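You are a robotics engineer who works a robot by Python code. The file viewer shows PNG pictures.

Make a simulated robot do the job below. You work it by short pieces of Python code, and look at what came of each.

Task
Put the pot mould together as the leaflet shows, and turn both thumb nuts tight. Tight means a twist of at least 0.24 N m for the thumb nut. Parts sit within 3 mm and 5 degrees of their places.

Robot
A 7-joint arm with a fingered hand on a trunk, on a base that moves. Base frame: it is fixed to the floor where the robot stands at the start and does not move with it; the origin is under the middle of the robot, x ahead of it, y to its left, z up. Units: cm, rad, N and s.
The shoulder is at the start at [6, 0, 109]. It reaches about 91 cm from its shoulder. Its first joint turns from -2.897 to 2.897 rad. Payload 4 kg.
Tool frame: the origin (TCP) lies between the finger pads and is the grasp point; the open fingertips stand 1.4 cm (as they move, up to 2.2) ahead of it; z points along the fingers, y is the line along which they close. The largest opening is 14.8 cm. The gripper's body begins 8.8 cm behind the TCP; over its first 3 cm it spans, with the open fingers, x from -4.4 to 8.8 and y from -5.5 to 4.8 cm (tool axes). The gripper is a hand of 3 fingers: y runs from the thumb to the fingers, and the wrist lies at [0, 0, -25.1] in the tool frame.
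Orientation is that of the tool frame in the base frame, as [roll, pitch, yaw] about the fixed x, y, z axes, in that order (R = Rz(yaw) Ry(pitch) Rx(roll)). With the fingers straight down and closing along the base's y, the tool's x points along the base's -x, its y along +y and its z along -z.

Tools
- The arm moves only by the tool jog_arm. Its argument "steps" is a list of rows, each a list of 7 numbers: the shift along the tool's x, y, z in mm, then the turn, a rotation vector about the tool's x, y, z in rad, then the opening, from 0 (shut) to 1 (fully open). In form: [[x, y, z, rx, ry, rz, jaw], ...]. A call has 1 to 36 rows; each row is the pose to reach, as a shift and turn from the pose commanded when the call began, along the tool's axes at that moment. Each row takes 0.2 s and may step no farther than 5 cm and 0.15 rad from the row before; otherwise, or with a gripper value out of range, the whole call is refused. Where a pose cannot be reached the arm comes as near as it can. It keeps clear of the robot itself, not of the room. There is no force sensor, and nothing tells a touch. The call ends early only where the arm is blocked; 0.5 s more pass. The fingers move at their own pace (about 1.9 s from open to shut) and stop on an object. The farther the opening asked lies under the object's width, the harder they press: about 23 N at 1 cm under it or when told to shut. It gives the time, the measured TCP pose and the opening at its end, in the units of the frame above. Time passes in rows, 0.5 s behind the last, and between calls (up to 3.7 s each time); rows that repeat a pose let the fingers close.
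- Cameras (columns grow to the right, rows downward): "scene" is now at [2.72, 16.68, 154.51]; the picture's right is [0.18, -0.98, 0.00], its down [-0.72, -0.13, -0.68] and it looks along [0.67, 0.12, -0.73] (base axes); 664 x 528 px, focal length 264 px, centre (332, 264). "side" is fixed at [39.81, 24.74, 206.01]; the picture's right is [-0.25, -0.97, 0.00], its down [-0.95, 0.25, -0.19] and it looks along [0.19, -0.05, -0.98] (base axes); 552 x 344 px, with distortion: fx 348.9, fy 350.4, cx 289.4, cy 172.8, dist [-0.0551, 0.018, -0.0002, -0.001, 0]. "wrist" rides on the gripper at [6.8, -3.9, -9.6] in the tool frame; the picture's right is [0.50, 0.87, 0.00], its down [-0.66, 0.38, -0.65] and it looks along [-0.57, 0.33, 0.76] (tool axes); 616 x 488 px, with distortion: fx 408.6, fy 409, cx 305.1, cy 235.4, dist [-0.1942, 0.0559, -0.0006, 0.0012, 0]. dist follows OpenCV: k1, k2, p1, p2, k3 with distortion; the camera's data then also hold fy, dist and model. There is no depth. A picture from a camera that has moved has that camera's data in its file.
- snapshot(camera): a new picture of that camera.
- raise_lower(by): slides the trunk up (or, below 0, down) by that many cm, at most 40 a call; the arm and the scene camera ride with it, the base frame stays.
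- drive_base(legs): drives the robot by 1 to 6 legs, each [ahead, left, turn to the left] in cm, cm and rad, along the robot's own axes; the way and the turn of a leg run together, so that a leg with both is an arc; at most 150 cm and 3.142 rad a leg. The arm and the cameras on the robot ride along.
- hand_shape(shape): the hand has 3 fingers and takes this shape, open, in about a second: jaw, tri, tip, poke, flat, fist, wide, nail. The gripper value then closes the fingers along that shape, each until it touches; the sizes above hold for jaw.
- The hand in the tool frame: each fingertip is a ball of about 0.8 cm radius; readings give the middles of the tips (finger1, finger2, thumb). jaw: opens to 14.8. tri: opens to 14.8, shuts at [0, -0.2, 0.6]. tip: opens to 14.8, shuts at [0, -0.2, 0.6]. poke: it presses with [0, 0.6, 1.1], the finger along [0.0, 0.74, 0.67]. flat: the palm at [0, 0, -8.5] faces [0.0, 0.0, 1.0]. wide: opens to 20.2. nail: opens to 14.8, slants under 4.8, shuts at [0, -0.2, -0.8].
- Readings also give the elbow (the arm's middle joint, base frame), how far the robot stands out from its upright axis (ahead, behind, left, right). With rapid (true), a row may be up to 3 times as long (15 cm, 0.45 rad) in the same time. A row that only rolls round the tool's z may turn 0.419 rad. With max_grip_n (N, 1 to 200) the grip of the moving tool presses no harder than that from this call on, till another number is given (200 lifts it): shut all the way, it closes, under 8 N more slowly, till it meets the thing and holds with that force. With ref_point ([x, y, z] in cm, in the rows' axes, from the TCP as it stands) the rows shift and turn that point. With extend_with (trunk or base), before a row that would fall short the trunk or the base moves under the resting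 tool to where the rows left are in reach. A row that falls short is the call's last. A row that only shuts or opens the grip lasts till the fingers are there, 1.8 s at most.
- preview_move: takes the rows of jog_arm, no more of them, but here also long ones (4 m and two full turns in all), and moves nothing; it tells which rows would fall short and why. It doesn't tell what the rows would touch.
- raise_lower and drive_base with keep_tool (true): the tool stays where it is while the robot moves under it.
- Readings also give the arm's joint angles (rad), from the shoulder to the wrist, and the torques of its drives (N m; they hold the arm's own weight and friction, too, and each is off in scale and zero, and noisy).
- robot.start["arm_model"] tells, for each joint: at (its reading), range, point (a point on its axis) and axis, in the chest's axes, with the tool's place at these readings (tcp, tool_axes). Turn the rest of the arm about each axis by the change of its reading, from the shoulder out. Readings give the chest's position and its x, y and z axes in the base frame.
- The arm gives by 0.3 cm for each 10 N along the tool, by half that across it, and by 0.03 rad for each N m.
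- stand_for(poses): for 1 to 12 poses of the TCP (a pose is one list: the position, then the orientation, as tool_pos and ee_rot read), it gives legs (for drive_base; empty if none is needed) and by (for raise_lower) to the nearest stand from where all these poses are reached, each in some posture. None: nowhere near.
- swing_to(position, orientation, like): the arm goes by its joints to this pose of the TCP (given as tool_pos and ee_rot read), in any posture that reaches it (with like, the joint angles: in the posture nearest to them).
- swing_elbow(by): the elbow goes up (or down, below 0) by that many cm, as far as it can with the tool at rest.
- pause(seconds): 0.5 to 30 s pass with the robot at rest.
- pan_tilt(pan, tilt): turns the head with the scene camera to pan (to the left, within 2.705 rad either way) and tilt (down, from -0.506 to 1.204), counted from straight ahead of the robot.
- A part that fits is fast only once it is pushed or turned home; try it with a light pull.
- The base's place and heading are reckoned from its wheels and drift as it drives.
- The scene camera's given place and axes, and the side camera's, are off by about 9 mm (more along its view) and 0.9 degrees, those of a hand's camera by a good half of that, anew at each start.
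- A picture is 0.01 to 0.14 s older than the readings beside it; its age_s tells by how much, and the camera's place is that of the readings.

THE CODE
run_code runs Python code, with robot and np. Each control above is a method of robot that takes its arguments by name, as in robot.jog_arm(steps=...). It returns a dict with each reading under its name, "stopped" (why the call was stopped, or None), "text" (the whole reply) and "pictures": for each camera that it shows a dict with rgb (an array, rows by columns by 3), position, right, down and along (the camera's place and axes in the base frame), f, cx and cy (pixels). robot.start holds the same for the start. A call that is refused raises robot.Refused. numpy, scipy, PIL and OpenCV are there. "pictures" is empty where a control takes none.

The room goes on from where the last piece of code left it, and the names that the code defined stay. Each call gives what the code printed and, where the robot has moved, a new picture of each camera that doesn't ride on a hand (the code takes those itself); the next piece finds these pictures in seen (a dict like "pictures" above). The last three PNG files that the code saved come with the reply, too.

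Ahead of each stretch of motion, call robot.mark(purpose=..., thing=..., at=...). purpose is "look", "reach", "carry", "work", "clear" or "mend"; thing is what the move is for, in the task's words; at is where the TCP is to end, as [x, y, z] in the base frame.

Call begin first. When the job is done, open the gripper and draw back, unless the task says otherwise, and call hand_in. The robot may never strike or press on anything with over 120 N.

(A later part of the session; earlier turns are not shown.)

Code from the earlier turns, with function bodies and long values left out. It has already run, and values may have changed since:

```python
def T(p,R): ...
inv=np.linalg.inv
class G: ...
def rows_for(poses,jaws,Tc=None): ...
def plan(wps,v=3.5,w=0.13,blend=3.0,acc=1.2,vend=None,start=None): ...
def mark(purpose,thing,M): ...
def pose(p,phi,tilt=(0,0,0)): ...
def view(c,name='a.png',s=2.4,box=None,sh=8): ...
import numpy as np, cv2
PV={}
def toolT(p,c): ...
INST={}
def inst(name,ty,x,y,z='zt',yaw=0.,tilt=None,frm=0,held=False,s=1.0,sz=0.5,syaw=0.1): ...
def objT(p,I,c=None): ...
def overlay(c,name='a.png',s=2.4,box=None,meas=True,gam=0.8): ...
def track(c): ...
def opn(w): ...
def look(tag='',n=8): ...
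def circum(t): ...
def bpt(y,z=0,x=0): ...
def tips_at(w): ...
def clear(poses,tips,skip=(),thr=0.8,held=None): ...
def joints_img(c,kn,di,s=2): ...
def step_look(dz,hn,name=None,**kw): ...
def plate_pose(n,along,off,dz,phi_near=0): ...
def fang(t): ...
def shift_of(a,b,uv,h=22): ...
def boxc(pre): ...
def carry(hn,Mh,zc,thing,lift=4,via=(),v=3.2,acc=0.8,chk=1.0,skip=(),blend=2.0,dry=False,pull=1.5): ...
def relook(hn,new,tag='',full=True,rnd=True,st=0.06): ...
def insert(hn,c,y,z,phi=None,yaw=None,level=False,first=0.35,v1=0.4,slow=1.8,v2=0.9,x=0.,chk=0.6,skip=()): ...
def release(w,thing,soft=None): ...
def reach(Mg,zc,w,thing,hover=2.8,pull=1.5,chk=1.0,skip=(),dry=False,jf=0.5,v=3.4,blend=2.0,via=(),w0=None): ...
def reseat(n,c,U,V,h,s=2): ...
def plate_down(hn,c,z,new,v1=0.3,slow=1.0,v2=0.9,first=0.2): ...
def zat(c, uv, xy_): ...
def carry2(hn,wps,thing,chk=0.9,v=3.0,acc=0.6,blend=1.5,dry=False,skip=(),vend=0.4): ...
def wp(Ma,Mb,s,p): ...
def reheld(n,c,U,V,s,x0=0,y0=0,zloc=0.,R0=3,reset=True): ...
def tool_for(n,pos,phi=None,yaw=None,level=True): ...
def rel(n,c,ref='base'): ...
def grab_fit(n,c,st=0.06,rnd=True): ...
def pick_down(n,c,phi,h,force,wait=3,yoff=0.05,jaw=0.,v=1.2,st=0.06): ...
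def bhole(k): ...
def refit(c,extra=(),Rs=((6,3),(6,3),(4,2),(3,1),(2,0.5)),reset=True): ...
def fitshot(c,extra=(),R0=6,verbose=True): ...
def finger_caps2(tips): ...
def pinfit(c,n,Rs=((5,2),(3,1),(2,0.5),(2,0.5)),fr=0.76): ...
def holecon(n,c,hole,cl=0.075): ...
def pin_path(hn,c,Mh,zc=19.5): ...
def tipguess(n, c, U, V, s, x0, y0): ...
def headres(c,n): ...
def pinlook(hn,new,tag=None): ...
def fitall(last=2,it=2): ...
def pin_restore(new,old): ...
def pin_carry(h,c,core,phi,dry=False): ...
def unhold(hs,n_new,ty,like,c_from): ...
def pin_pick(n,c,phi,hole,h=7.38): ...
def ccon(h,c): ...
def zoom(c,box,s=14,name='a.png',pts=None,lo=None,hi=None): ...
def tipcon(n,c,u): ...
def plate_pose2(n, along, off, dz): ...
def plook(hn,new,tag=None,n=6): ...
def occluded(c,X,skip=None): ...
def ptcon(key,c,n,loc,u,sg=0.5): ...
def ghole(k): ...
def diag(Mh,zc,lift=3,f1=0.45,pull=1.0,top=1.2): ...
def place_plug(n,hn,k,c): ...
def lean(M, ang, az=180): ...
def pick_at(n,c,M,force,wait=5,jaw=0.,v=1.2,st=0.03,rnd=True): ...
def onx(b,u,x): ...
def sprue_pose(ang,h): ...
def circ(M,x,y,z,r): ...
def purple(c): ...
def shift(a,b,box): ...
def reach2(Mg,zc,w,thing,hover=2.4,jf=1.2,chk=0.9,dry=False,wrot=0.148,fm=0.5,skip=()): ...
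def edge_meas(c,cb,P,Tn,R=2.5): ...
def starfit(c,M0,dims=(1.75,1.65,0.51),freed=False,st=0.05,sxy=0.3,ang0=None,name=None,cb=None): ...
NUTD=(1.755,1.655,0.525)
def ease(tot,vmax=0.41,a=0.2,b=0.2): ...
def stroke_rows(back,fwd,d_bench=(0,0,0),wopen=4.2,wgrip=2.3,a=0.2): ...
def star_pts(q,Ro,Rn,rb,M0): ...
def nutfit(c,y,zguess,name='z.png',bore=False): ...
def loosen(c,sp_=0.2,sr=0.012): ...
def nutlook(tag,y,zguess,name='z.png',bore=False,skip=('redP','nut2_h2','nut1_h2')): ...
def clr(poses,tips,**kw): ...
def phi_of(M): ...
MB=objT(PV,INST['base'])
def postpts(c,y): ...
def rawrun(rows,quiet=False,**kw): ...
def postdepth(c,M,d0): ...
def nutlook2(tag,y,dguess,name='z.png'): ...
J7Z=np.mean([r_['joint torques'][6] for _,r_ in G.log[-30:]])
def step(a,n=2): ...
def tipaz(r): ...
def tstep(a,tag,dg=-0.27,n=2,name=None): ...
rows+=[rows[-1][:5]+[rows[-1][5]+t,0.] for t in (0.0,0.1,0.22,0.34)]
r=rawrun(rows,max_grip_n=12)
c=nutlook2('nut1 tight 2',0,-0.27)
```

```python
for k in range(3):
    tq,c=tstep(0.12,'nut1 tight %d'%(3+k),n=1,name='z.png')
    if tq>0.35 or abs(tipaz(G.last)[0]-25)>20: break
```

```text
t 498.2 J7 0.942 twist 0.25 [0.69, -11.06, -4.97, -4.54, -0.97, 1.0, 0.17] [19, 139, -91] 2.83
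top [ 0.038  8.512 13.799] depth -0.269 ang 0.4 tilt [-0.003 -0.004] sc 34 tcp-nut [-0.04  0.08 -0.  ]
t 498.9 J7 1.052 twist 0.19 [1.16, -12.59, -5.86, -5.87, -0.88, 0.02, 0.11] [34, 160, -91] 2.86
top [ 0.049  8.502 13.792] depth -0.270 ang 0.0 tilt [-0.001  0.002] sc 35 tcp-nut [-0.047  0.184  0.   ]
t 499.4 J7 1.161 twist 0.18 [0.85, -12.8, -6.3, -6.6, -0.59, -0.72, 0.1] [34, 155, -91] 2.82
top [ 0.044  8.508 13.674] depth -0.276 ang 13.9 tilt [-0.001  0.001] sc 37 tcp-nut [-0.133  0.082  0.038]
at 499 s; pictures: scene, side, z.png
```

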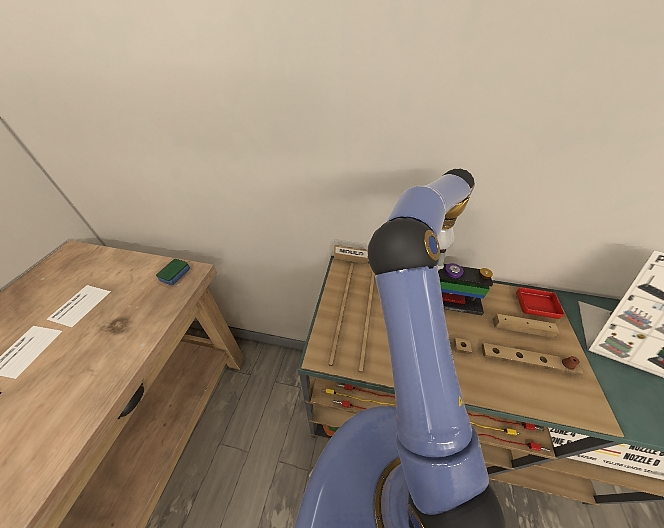

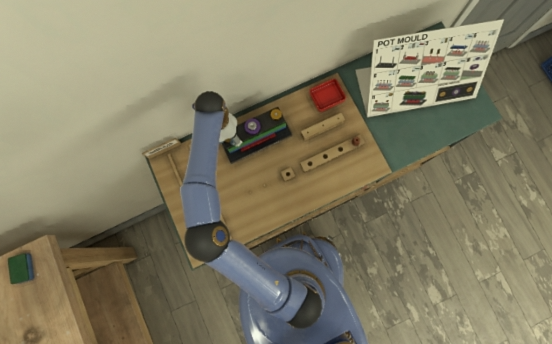

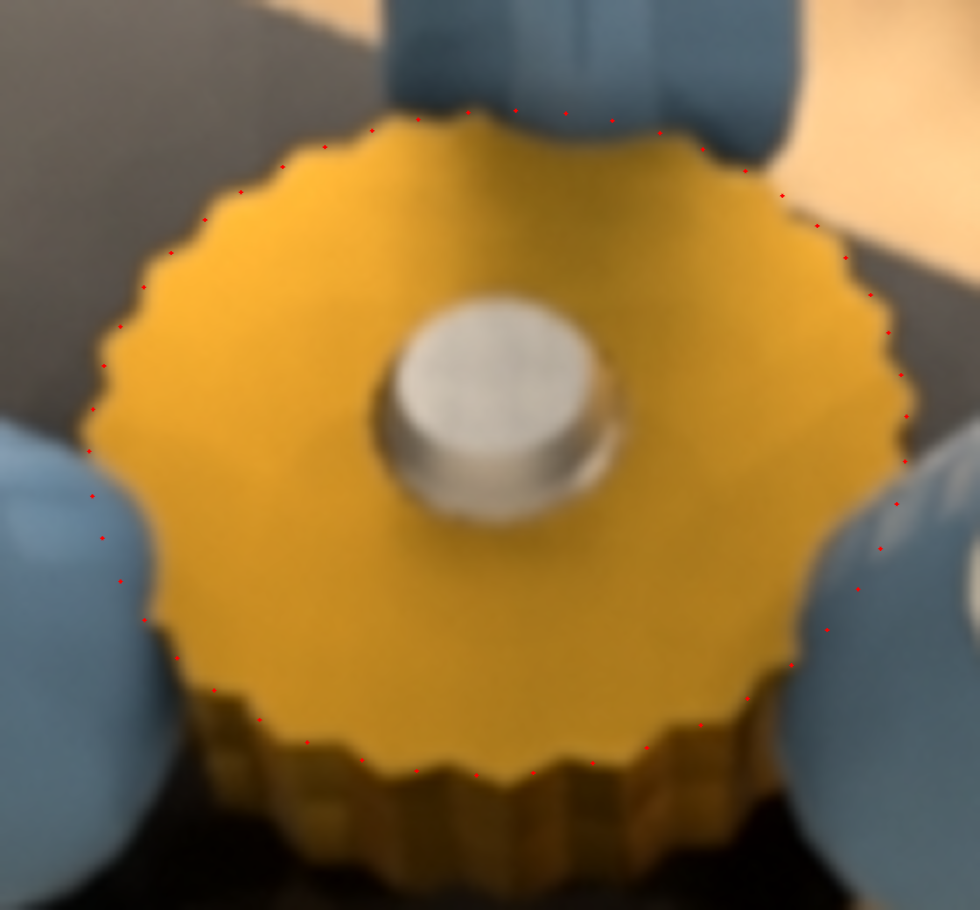

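```python
for _,r_ in G.log[-4:]: print(r_['time_s'],r_['joint torques'],r_['fingertips'],r_['grip_width'])
rows=[[0,0,0,0,0,t,0.] for t in (0,0,0,0.08,0.2)]
r=rawrun(rows,max_grip_n=18);print('twist',r['joint torques'][6]-J7Z,tipaz(r))
c=nutlook2('nut1 tight 6',0,-0.27);view(c,'ov.png',2)
```

```text
497.5 [1.15, -12.55, -5.46, -7.96, -0.43, -0.8, 0.19] [[2.18, 0.8, 0.52], [-1.72, 1.4, 0.47], [-0.02, -2.09, 0.65]] 2.87
498.2 [0.69, -11.06, -4.97, -4.54, -0.97, 1.0, 0.17] [[2.04, 0.72, 0.56], [-1.74, 1.52, 0.46], [-0.02, -2.09, 0.65]] 2.83
498.9 [1.16, -12.59, -5.86, -5.87, -0.88, 0.02, 0.11] [[1.85, 1.23, 0.49], [-2.12, 0.76, 0.54], [-0.02, -2.09, 0.65]] 2.86
499.4 [0.85, -12.8, -6.3, -6.6, -0.59, -0.72, 0.1] [[1.95, 1.33, 0.38], [-1.99, 0.94, 0.54], [-0.02, -2.09, 0.65]] 2.82
 t 500.8 pos [82.81 18.91 99.75] err [-0.06  0.25  0.04] [ 0.007 -0.005  0.009] w 2.86 tips [[2.23, 0.96, 0.43], [-1.71, 1.15, 0.49], [-0.02, -2.09, 0.65]] stop None
   J [-0.553, 0.887, -1.079, 1.33, 0.78, 1.363, 1.337] tq [0.92, -11.52, -6.36, -6.49, -0.39, -1.16, 0.19] out 70.7
twist 0.269 [23, 146, -91]
top [ 0.044  8.465 13.718] depth -0.276 ang 14.5 tilt [-0.004  0.002] sc 36 tcp-nut [-0.2    0.151  0.026]
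at 501 s; pictures: scene, side, z.png, ov.png
```

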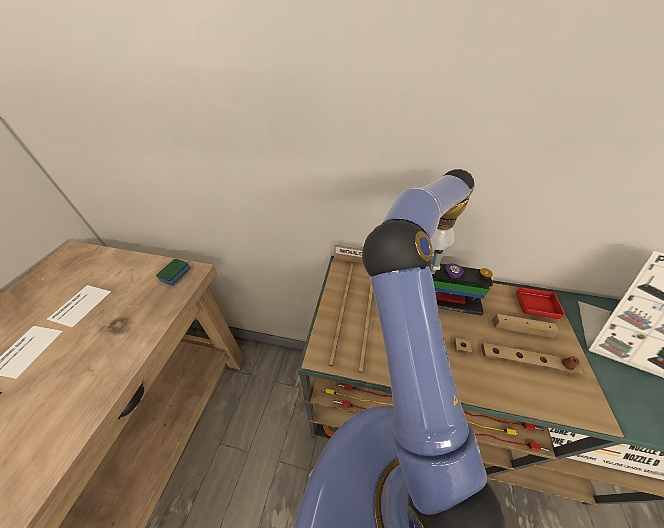

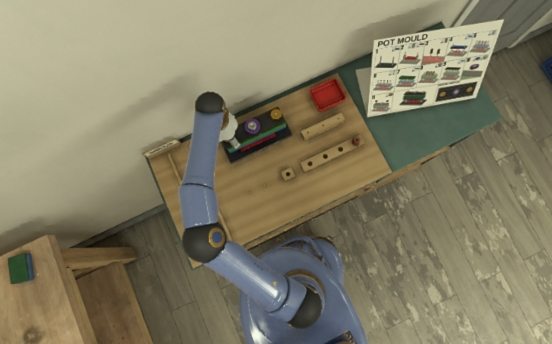

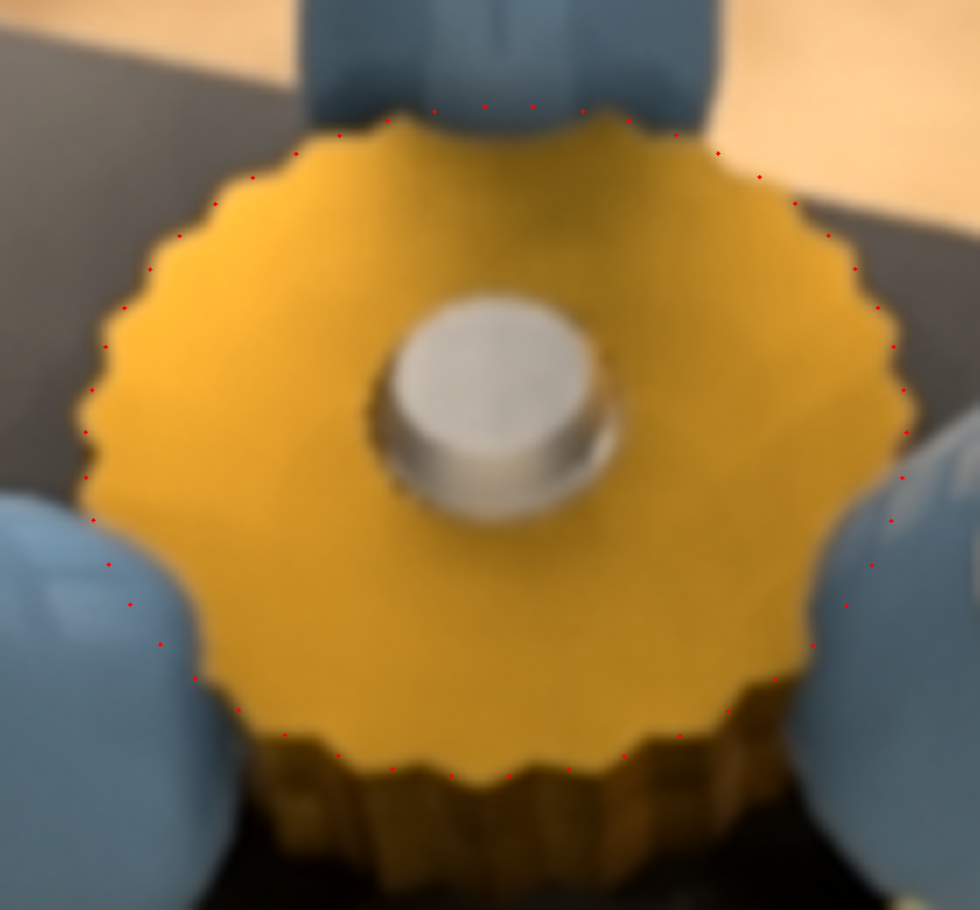

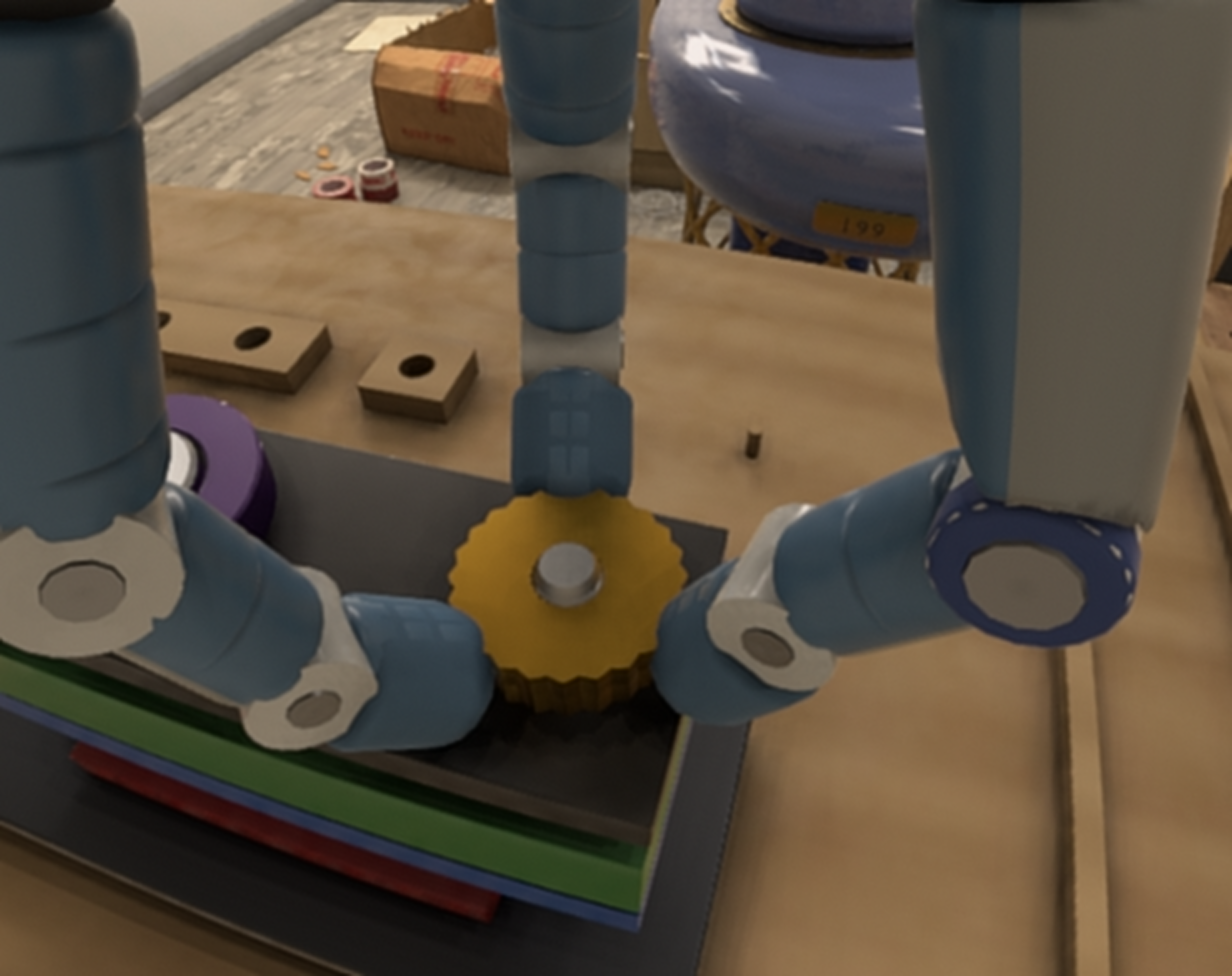

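```python
tq,c=tstep(0.12,'nut1 tight 7',n=1,name='z.png');print(G.last['fingertips'])
```

```text
t 501.4 J7 1.456 twist 0.18 [1.35, -11.91, -5.97, -5.89, -0.93, -0.08, 0.1] [25, 152, -91] 2.85
top [ 0.044  8.48  13.729] depth -0.274 ang 14.9 tilt [-0.002 -0.001] sc 37 tcp-nut [-0.031  0.146  0.019]
[[2.06, 0.94, 0.51], [-1.92, 1.02, 0.53], [-0.02, -2.09, 0.65]]
at 501 s; pictures: scene, side, z.png
```

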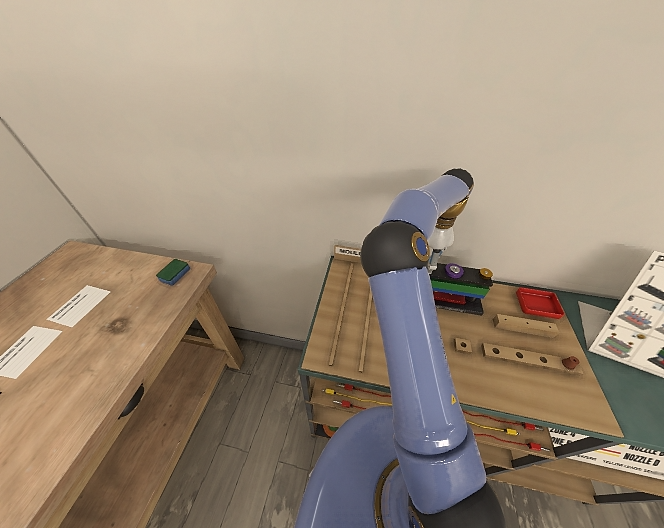

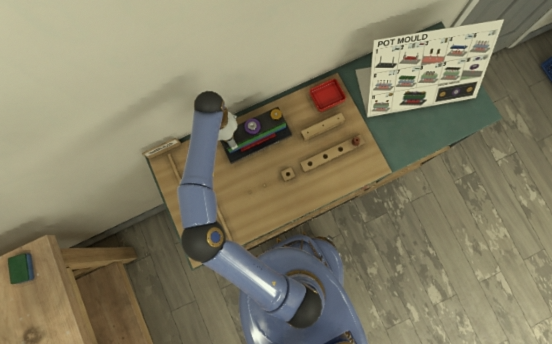

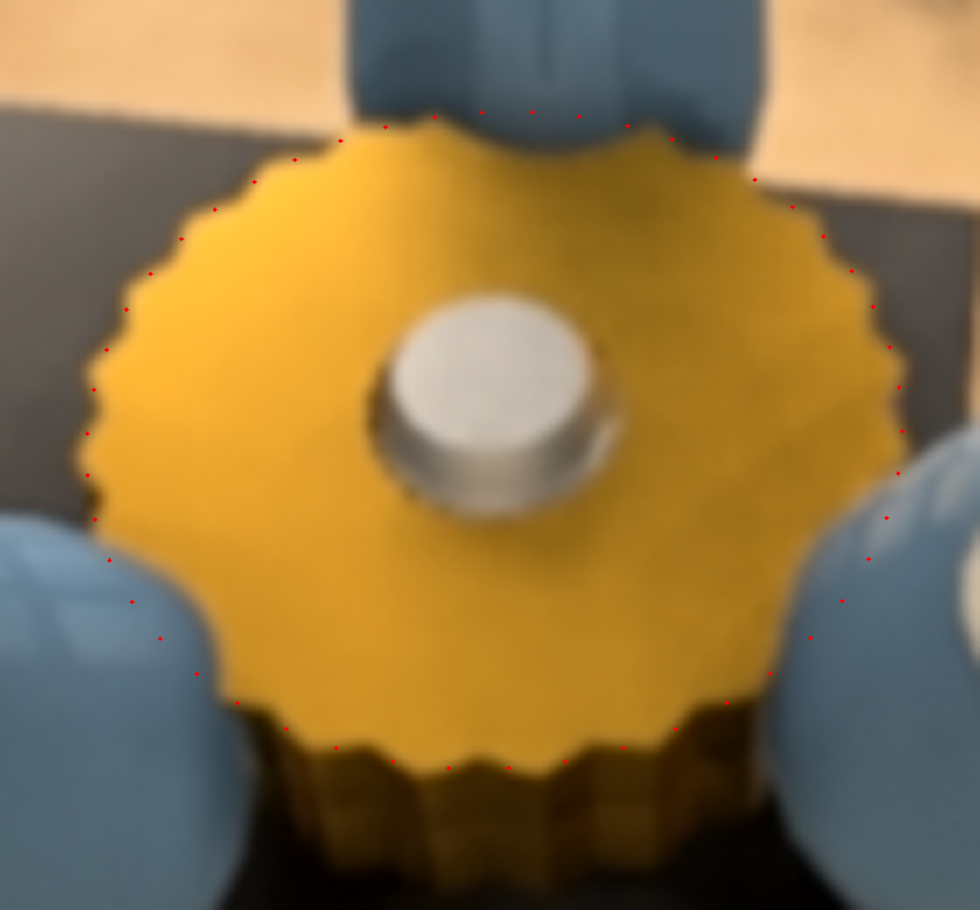

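```python
INST['nut1_h']['to']=c['id'];I=inst('nutL','nut',0.02,PV['D'],z=12.12,yaw=0.,frm=c['id']+1,s=0.05,syaw=0.005);I['on']='base'
A=G.Tc.copy();p0=phi_of(A);p0=p0-360 if p0>-100 else p0;print(p0,A[:3,3])
pe=48;E=pose([82.67,1.74,99.80],pe)
def pz(x,y,z,f): return pose([x,y,z],p0+f*(pe-p0))
wps=[pz(A[0,3],A[1,3],101.9,0.03),pz(82.8,16.5,102.8,0.17),pz(82.75,10.2,102.9,0.5),pz(82.7,4.0,102.8,0.83),pz(82.67,1.74,101.9,0.97),E]
poses,pg=plan(wps,v=1.9,w=0.28,acc=0.55,vend=0.45,blend=0.8);print(len(poses))
print(np.array([[*p[:3,3],phi_of(p)] for p in poses]).round(2))
clear([A]+poses,tips_at(4.3),thr=0.9)
pv=robot.preview_move(steps=rows_for(poses,[0.3]*len(poses)));print(pv['text'][:300])
```

```text
-203.24734544782393 [82.871 18.669 99.715]
20
[[  82.87   18.67  100.26 -201.38]
 [  82.87   18.66  101.34 -197.59]
 [  82.85   18.04  102.16 -185.51]
 [  82.82   17.07  102.56 -169.73]
 [  82.8    16.    102.81 -153.95]
 [  82.79   14.8   102.83 -138.17]
 [  82.78   13.6   102.85 -122.39]
 [  82.77   12.4   102.87 -106.61]
 [  82.76   11.2   102.88  -90.84]
 [  82.75   10.01  102.9   -75.06]
 [  82.74    8.83  102.88  -59.28]
 [  82.73    7.65  102.86  -43.5 ]
 [  82.72    6.47  102.84  -27.72]
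 [  82.71    5.29  102.82  -11.94]
 [  82.7     4.12  102.78    3.84]
 [  82.69    3.08  102.43   19.62]
 [  82.68    2.12  102.05   34.56]
 [  82.67    1.74  101.13   43.23]
 [  82.67    1.74  100.24   46.41]
 [  82.67    1.74   99.8    48.  ]]
clear {'f1tip-topP': '0.25@0%', 'f1tip-nutR': '0.59@98%', 'f1tip-nutL': '0.53@1%', 'f1-topP': '0.83@0%', 'f1-nutR': '0.74@99%', 'f1-nutL': '0.69@0%', 'f2tip-topP': '0.27@0%', 'f2tip-nutR': '0.25@98%', 'f2tip-nutL': '0.64@0%', 'f2-topP': '0.87@99%', 'f2-nutR': '0.41@99%', 'f2-nutL': '0.80@0%', 'thtip-topP': '0.29@99%', 'thtip-nutR': '0.49@99%', 'thtip-nutL': '0.16@0%', 'th-topP': '0.90@99%', 'th-nutR': '0.64@99%', 'th-nutL': '0.32@0%'}
would fall short: row 14, 15, 16, 17, 18 (row 14: joint 6, 7 at its end (1 is at the shoulder); short by 0.3 cm and 1.012 rad; another posture of the arm reaches the last pose; with extend_with the robot looks for a place from which the rows are in reach)
fingertips at the last pose, as now bent (ba
at 501 s; pictures: scene, side
```

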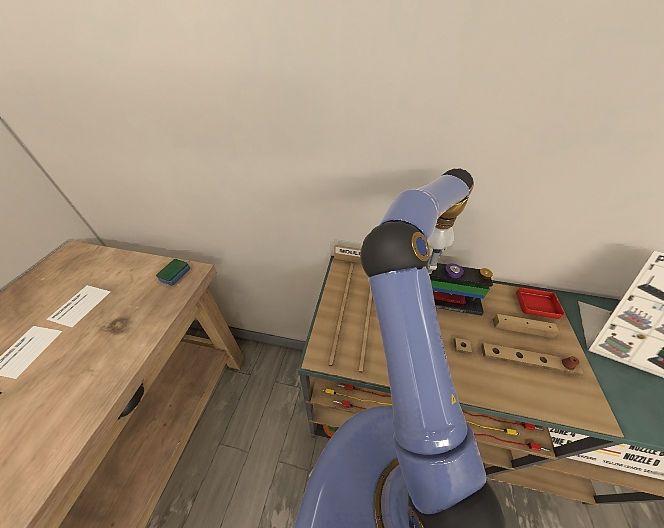

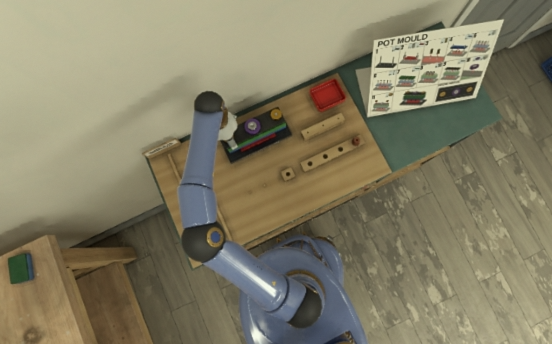

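```python
def rows_unw(poses,jaws):
    rows=np.array(rows_for(poses,jaws));rows[:,5]=np.unwrap(np.r_[0,rows[:,5]])[1:];rows[:,3:5]=0;return rows
wps=[pz(A[0,3],A[1,3],102.1,0.04),pz(82.8,16.8,102.8,0.17),pz(82.75,10.2,102.9,0.5),pz(82.7,3.6,102.9,0.83),pz(82.67,1.74,102.5,0.96),pz(82.67,1.74,101.7,0.99),E]
poses,pg=plan(wps,v=1.8,w=0.27,acc=0.55,vend=0.35,blend=0.6);print(len(poses))
print(np.array([[*p[:3,3],phi_of(p)] for p in poses]).round(2))
rows=rows_unw(poses,[opn(4.4)]*len(poses));print(rows[-1],np.abs(np.diff(rows[:,5])).max())
pv=robot.preview_move(steps=rows.tolist());print(pv['text'][:300])
```

```text
21
[[  82.87   18.67  100.26 -200.93]
 [  82.87   18.67  101.36 -196.3 ]
 [  82.85   18.17  102.29 -184.41]
 [  82.82   17.28  102.62 -168.95]
 [  82.8    16.24  102.81 -153.49]
 [  82.79   15.01  102.83 -138.02]
 [  82.78   13.78  102.85 -122.56]
 [  82.77   12.55  102.86 -107.1 ]
 [  82.76   11.32  102.88  -91.63]
 [  82.75   10.08  102.9   -76.17]
 [  82.74    8.85  102.9   -60.71]
 [  82.73    7.62  102.9   -45.24]
 [  82.72    6.39  102.9   -29.78]
 [  82.71    5.16  102.9   -14.32]
 [  82.7     3.93  102.9     1.15]
 [  82.69    2.96  102.76   16.61]
 [  82.68    2.1   102.58   31.64]
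 [  82.67    1.74  101.89   43.67]
 [  82.67    1.74  100.85   46.61]
 [  82.67    1.74  100.15   47.54]
 [  82.67    1.74   99.8    48.  ]]
[ 64.969 156.338  -0.85    0.      0.     -4.385   0.297] 0.26988696375563404
every row is in reach
fingertips at the last pose, as now bent (base frame): [[78.8, 17.4, 99.3], [80.7, 20.9, 99.3], [82.4, 17.7, 99.2]]
at 501 s; pictures: scene, side
```

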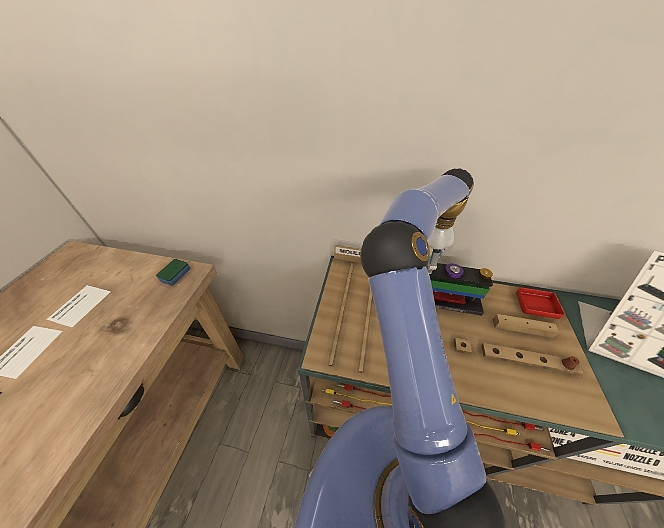

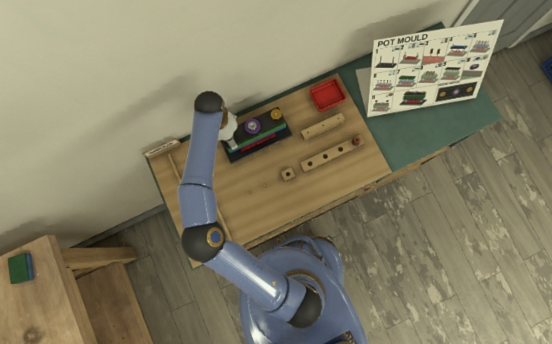

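```python
release(4.4,'thumb nut');print(G.last['grip_width'],G.last['joint torques'])
cL=nutlook2('nut1 released',0,-0.27,name=None)
wps=[pz(A[0,3],A[1,3],102.1,0.04),pz(82.8,16.8,102.8,0.17),pz(82.75,10.2,102.9,0.51),pz(82.7,3.6,102.9,0.85),pz(82.67,1.74,102.4,0.98),pz(82.67,1.74,101.6,1.0)]
poses,pg=plan(wps,v=1.8,w=0.27,acc=0.55,vend=0.45,blend=0.6)
mark('reach','thumb nut',E);r=rawrun(rows_unw(poses,[opn(4.4)]*len(poses)),rapid=True)
c=nutlook('nut2 hover again',-PV['D'],12.23,skip=('redP','nutR','nutL'));print('depth',postdepth(c,MB@c['nut'],-0.16));overlay(c,'ov.png',2)
```

```text
4.52 [-0.34, -11.86, -4.76, -6.5, -0.04, -0.19, -0.1]
top [ 0.042  8.495 13.753] depth -0.269 ang 0.3 tilt [-0.003 -0.004] sc 40 tcp-nut [-0.102  0.035 -0.018]
 t 507.4 pos [ 82.67   1.94 101.64] err [0.   0.2  0.04] [-0.     0.001  0.001] w 4.51 tips [[2.59, 1.49, 0.6], [-2.6, 1.54, 0.6], [-0.03, -3.03, 0.61]] stop None
   J [0.206, 0.738, -0.236, 1.105, 0.161, 1.316, -2.829] tq [-0.37, -13.6, -0.91, -8.61, -0.11, -0.24, -0.06] out 66.1
196 nut2 hover again tool [ 82.85   2.03 101.73] -Tc [0.18 0.29 0.13] [ 2.1 -0.3 -5. ] -Tm [0.18 0.09 0.09]
nut top [-0.013 -8.541 13.876] bottom z 12.272 tilt [-0.003 -0.004] ang 5.2 sc 47 sd [0.003 0.012 0.021] | tcp [ 0.066 -8.377 15.747]
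depth -0.16124513470581683
at 507 s; pictures: scene, side, z.png, ov.png
```

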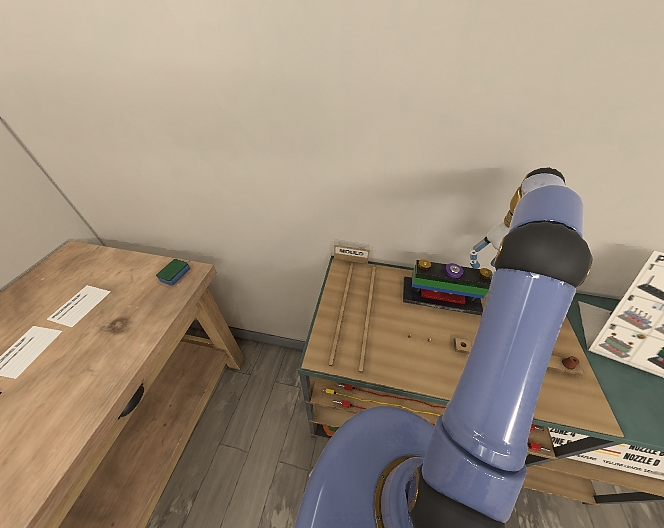

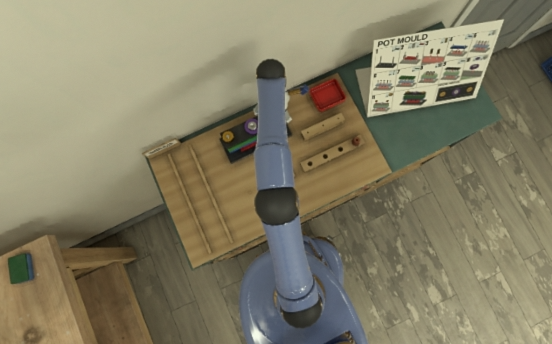

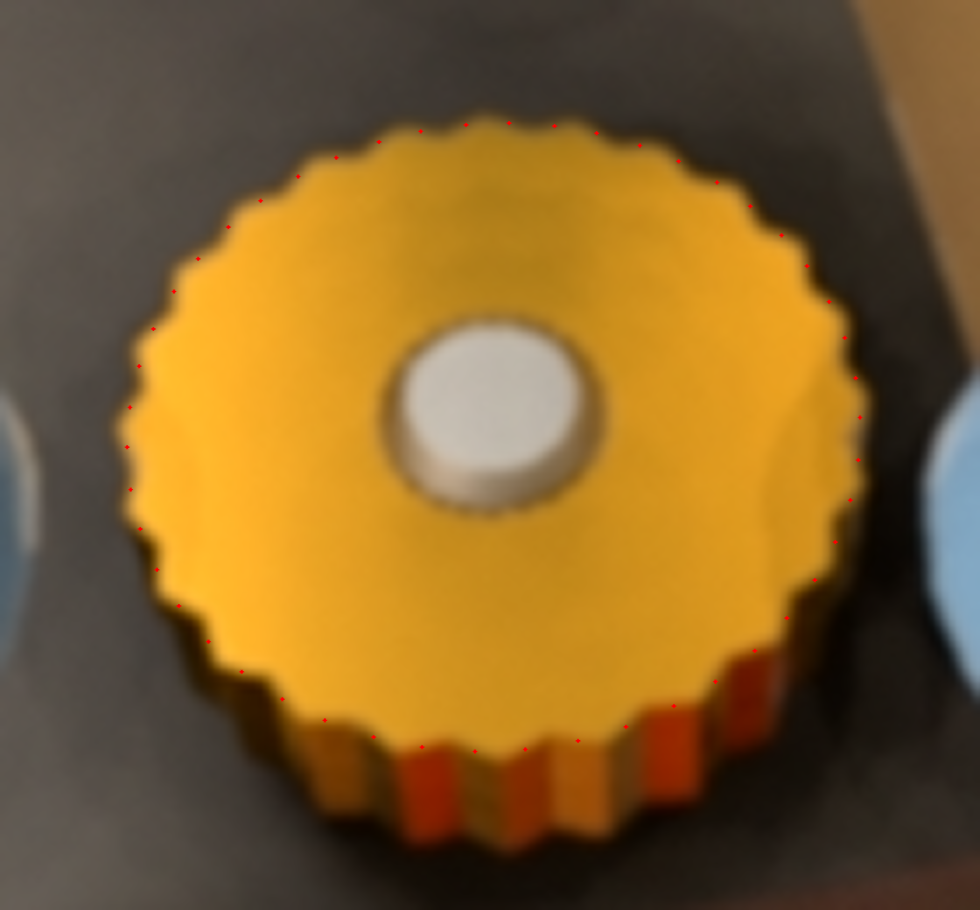

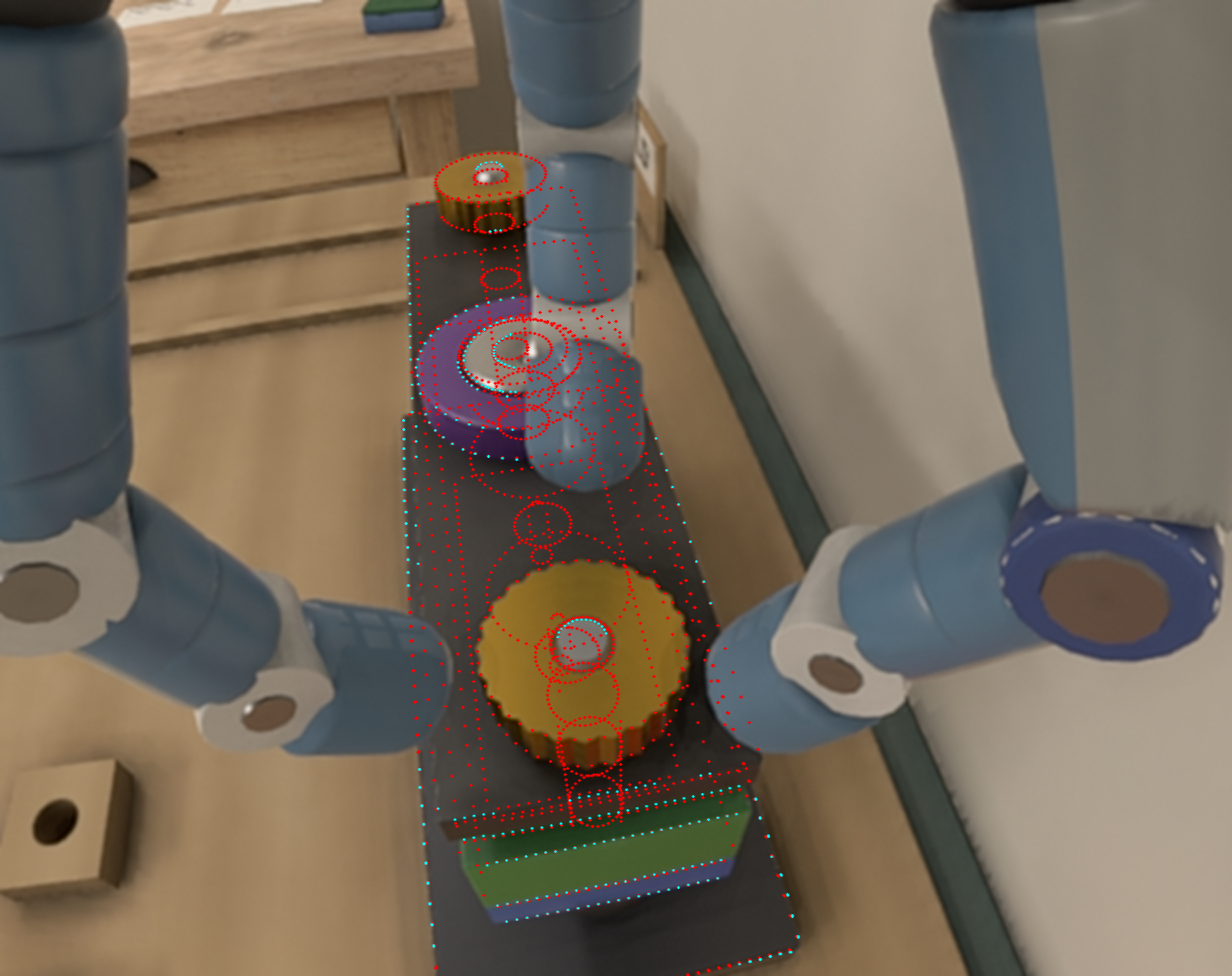

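```python
d=G.Tc[:3,:3].T@np.array([-0.04,-0.11,0])*10;dz=(G.Tc[2,3]-99.75)*10
rows=[[d[0],d[1],dz*f,0,0,0,opn(4.4)] for f in (0.3,0.65,0.88,1.0)]+[[d[0],d[1],dz,0,0,0,0.]]
rows+=[[d[0],d[1],dz,0,0,t,0.] for t in ease(4.5,a=0.14,b=0.1)]
mark('work','thumb nut',E);r=rawrun(rows,max_grip_n=16);print('twist',r['joint torques'][6]-J7Z,tipaz(r))
def nutlook2(tag,y,dguess,name='z.png'):
    c=look(tag);c['skip']={'redP','nutL','nutR'};fitshot(c);Mt=toolT(PV,c);MB=objT(PV,INST['base'])
    cc,_=circum(c['r']['fingertips']);p=(Mt@[cc[0],cc[1],0,1])[:3];p[2]=PV['zt']+13.995+dguess
    if y: p=bpt(y,13.995+dguess,-0.02)
    M,x,sd,sc=starfit(c,T(p,np.eye(3)),dims=(NUTD[0],NUTD[1],0.),name=name);q=inv(MB)@M;c['nutM']=M;c['nutang']=np.degrees(x[5])%15
    print('top',q[:3,3].round(3),'depth %.3f'%postdepth(c,M,dguess),'ang %.1f'%c['nutang'],'tilt',x[3:5].round(3),'sc %.0f'%sc,'tcp-nut',(Mt[:3,3]-M[:3,3]).round(3));return c
c=nutlook2('nut2 tight 0',-PV['D'],-0.26);view(c,'ov.png',2)
```

```text
t 512.8 pos [82.55  1.9  99.87] err [-0.08  0.27  0.12] [-0.003 -0.006 -0.003] w 2.99 tips [[1.39, 1.69, 0.44], [-2.03, -0.17, 0.3], [-0.03, -2.15, 0.46]] stop None
   J [-0.18, 0.976, -1.089, 1.155, 0.833, 1.442, 1.318] tq [-0.65, -13.43, -4.89, -8.25, 0.8, -2.09, -0.03] out 70.8
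twist 0.04899999999999999 [51, -175, -91]
top [ 0.009 -8.53  13.808] depth -0.227 ang 3.7 tilt [ 0.002 -0.002] sc 33 tcp-nut [-0.237  0.055  0.045]
at 513 s; pictures: scene, side, z.png, ov.png
```

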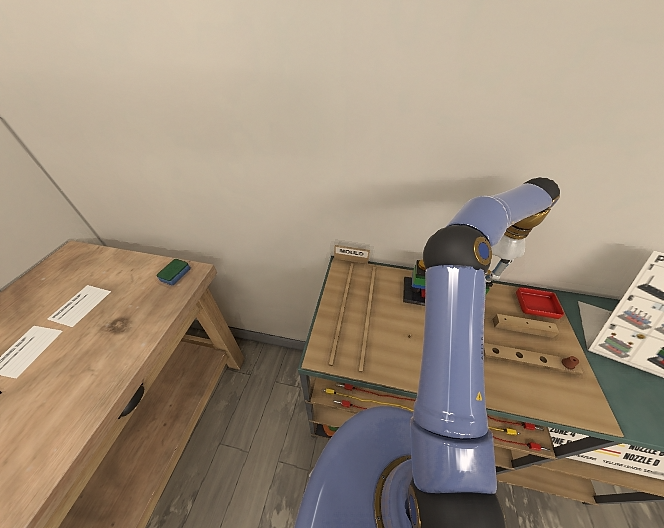

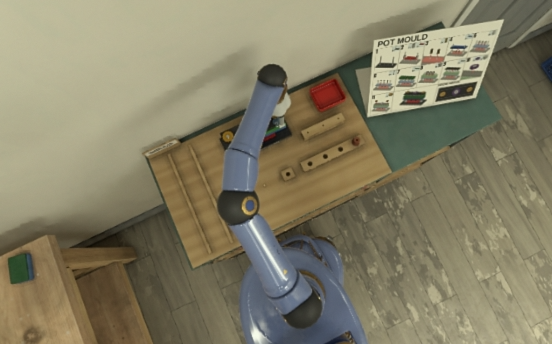

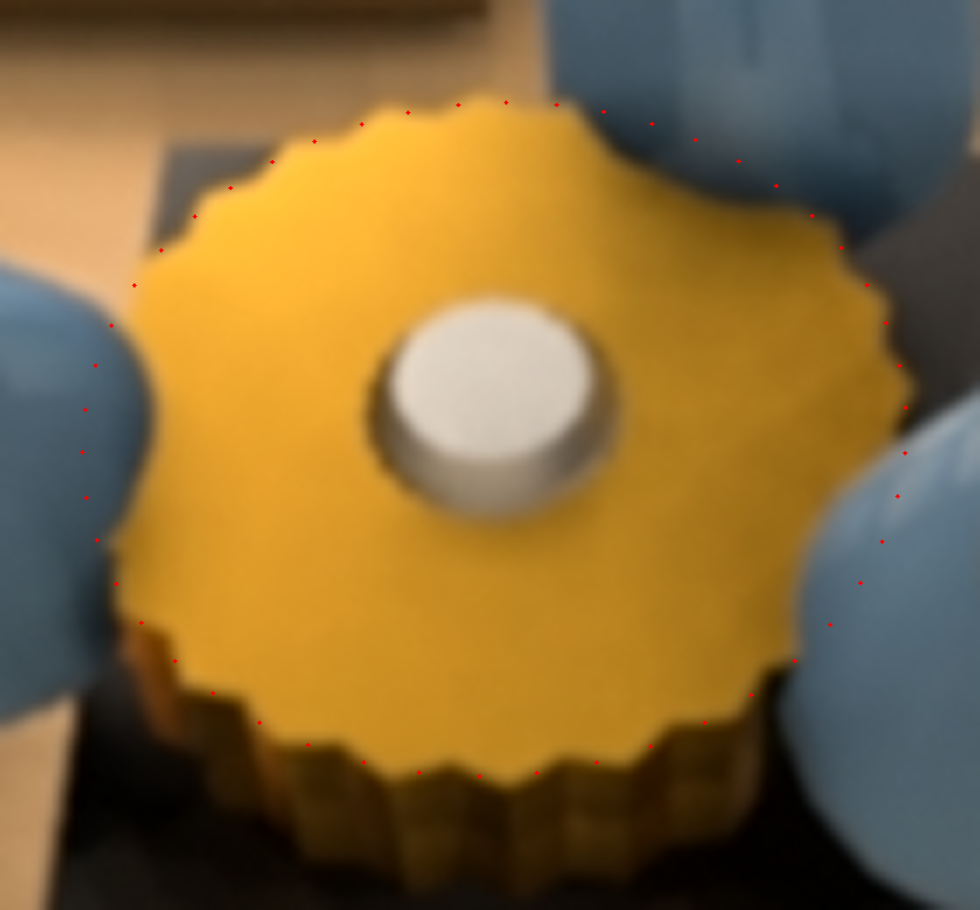

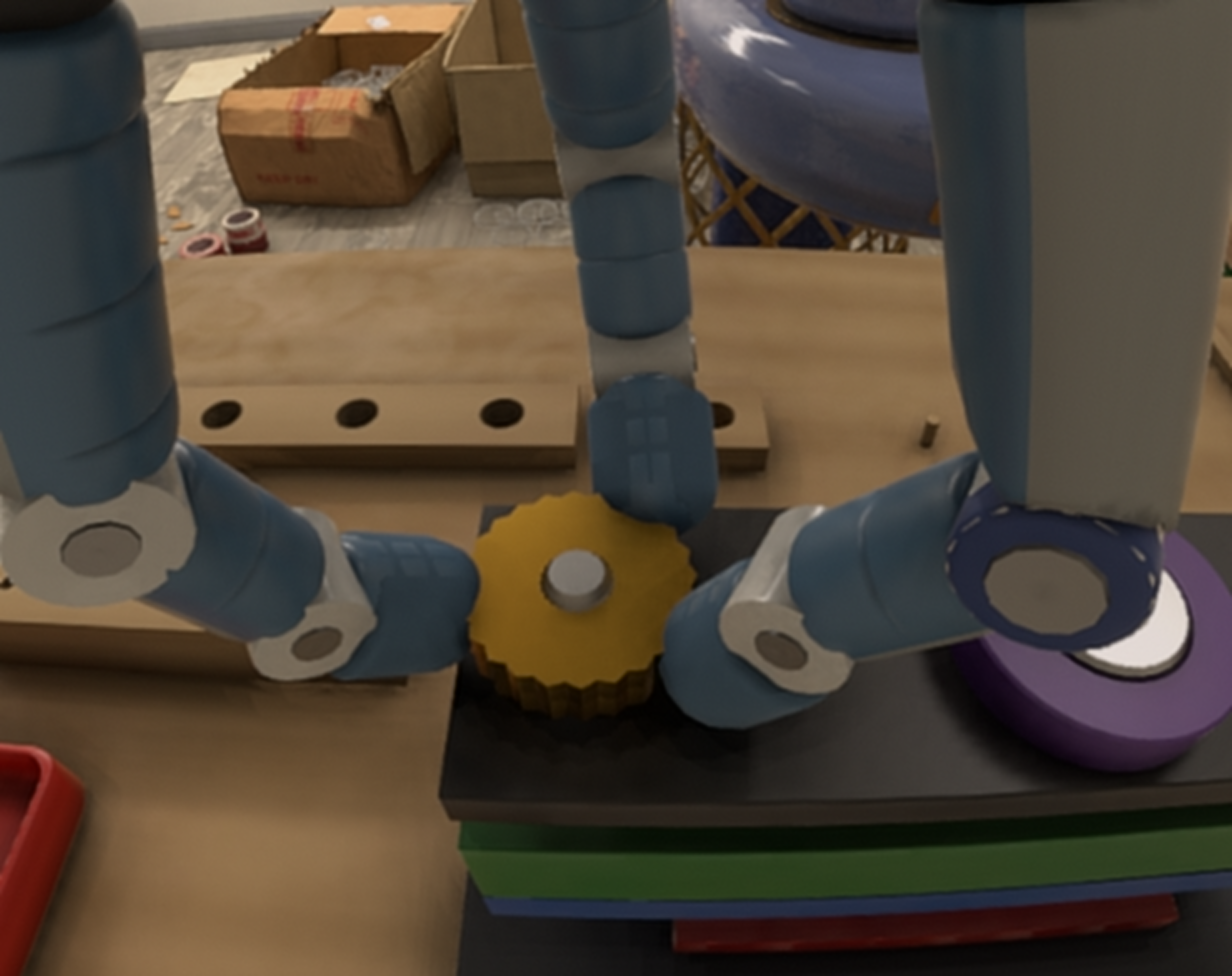

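```python
rows=stroke_rows(2.0,0.5,(0,-0.02,-0.05),wgrip=0,a=0.14)
r=rawrun(rows,max_grip_n=12);print('twist',r['joint torques'][6]-J7Z,tipaz(r))
c=nutlook2('nut2 tight 1',-PV['D'],-0.26)
```

```text
t 517.4 pos [82.62  1.73 99.71] err [-0.01  0.12  0.01] [ 0.001 -0.001  0.004] w 3.09 tips [[2.15, 0.77, 0.49], [-1.64, 1.25, 0.49], [-0.03, -2.15, 0.46]] stop None
   J [-0.075, 0.873, -0.812, 1.147, 0.607, 1.354, -0.08] tq [0.22, -14.19, -3.87, -8.36, -0.04, -0.54, 0.08] out 66.2
twist 0.15899999999999997 [20, 143, -91]
top [-0.02  -8.466 13.835] depth -0.231 ang 3.8 tilt [ 0.009 -0.002] sc 35 tcp-nut [-0.078 -0.111 -0.17 ]
at 517 s; pictures: scene, side, z.png
```

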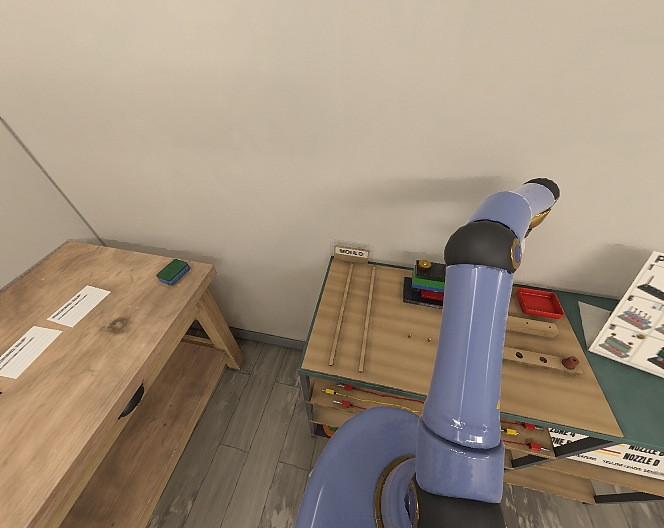

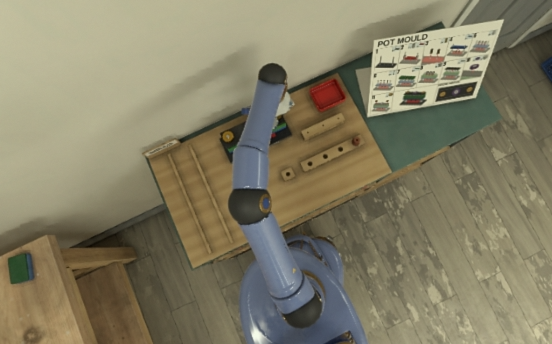

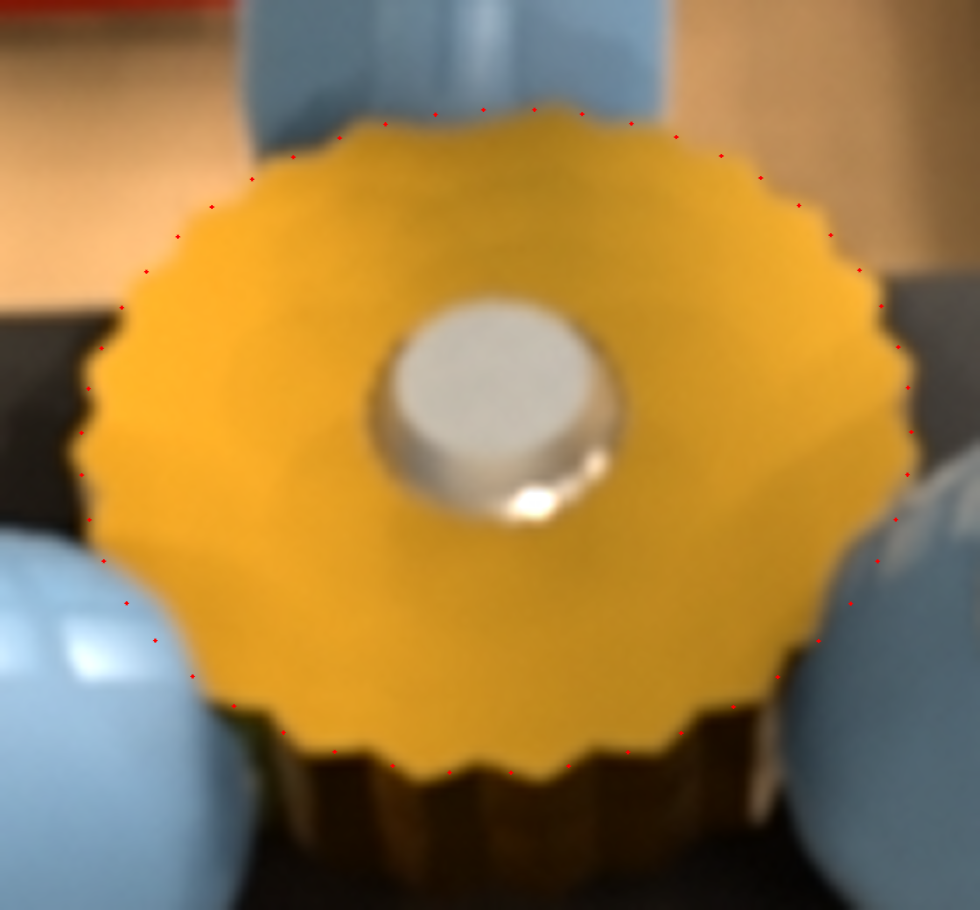

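```python
def tstep(a,tag,y,dg=-0.25,n=1,name=None):
    r=rawrun([[0,0,0,0,0,a*(i+1)/n,G.jaw] for i in range(n)],quiet=True);tq=r['joint torques'][6]-J7Z
    print('t %.1f J7 %.3f twist %.2f'%(r['time_s'],r['joint angles'][6],tq),r['joint torques'],tipaz(r),r['grip_width'],[t[2] for t in r['fingertips']])
    c=nutlook2(tag,y,dg,name=name);return tq,c
for k in range(2):
    a0=c['nutang'];tq,c=tstep(0.18,'nut2 tight %d'%(2+k),-PV['D'],name='z.png');print('  nut turned %.1f'%((a0-c['nutang']+2)%15-2))
    if tq>0.33 or abs(tipaz(G.last)[0]-25)>20: break
```

```text
t 518.1 J7 0.072 twist 0.24 [0.84, -12.45, -5.0, -6.77, -0.69, -0.23, 0.16] [25, 145, -91] 3.07 [0.51, 0.6, 0.46]
top [-0.011 -8.484 13.817] depth -0.233 ang 3.5 tilt [0.003 0.007] sc 37 tcp-nut [-0.005  0.018 -0.128]
  nut turned 0.3
t 518.8 J7 0.239 twist 0.15 [0.38, -13.02, -3.91, -6.19, -0.32, -0.07, 0.07] [40, 163, -91] 3.06 [0.45, 0.49, 0.46]
top [-0.011 -8.491 13.783] depth -0.231 ang 3.6 tilt [0.004 0.006] sc 38 tcp-nut [-0.051 -0.087 -0.127]
  nut turned -0.0
at 519 s; pictures: scene, side, z.png
```

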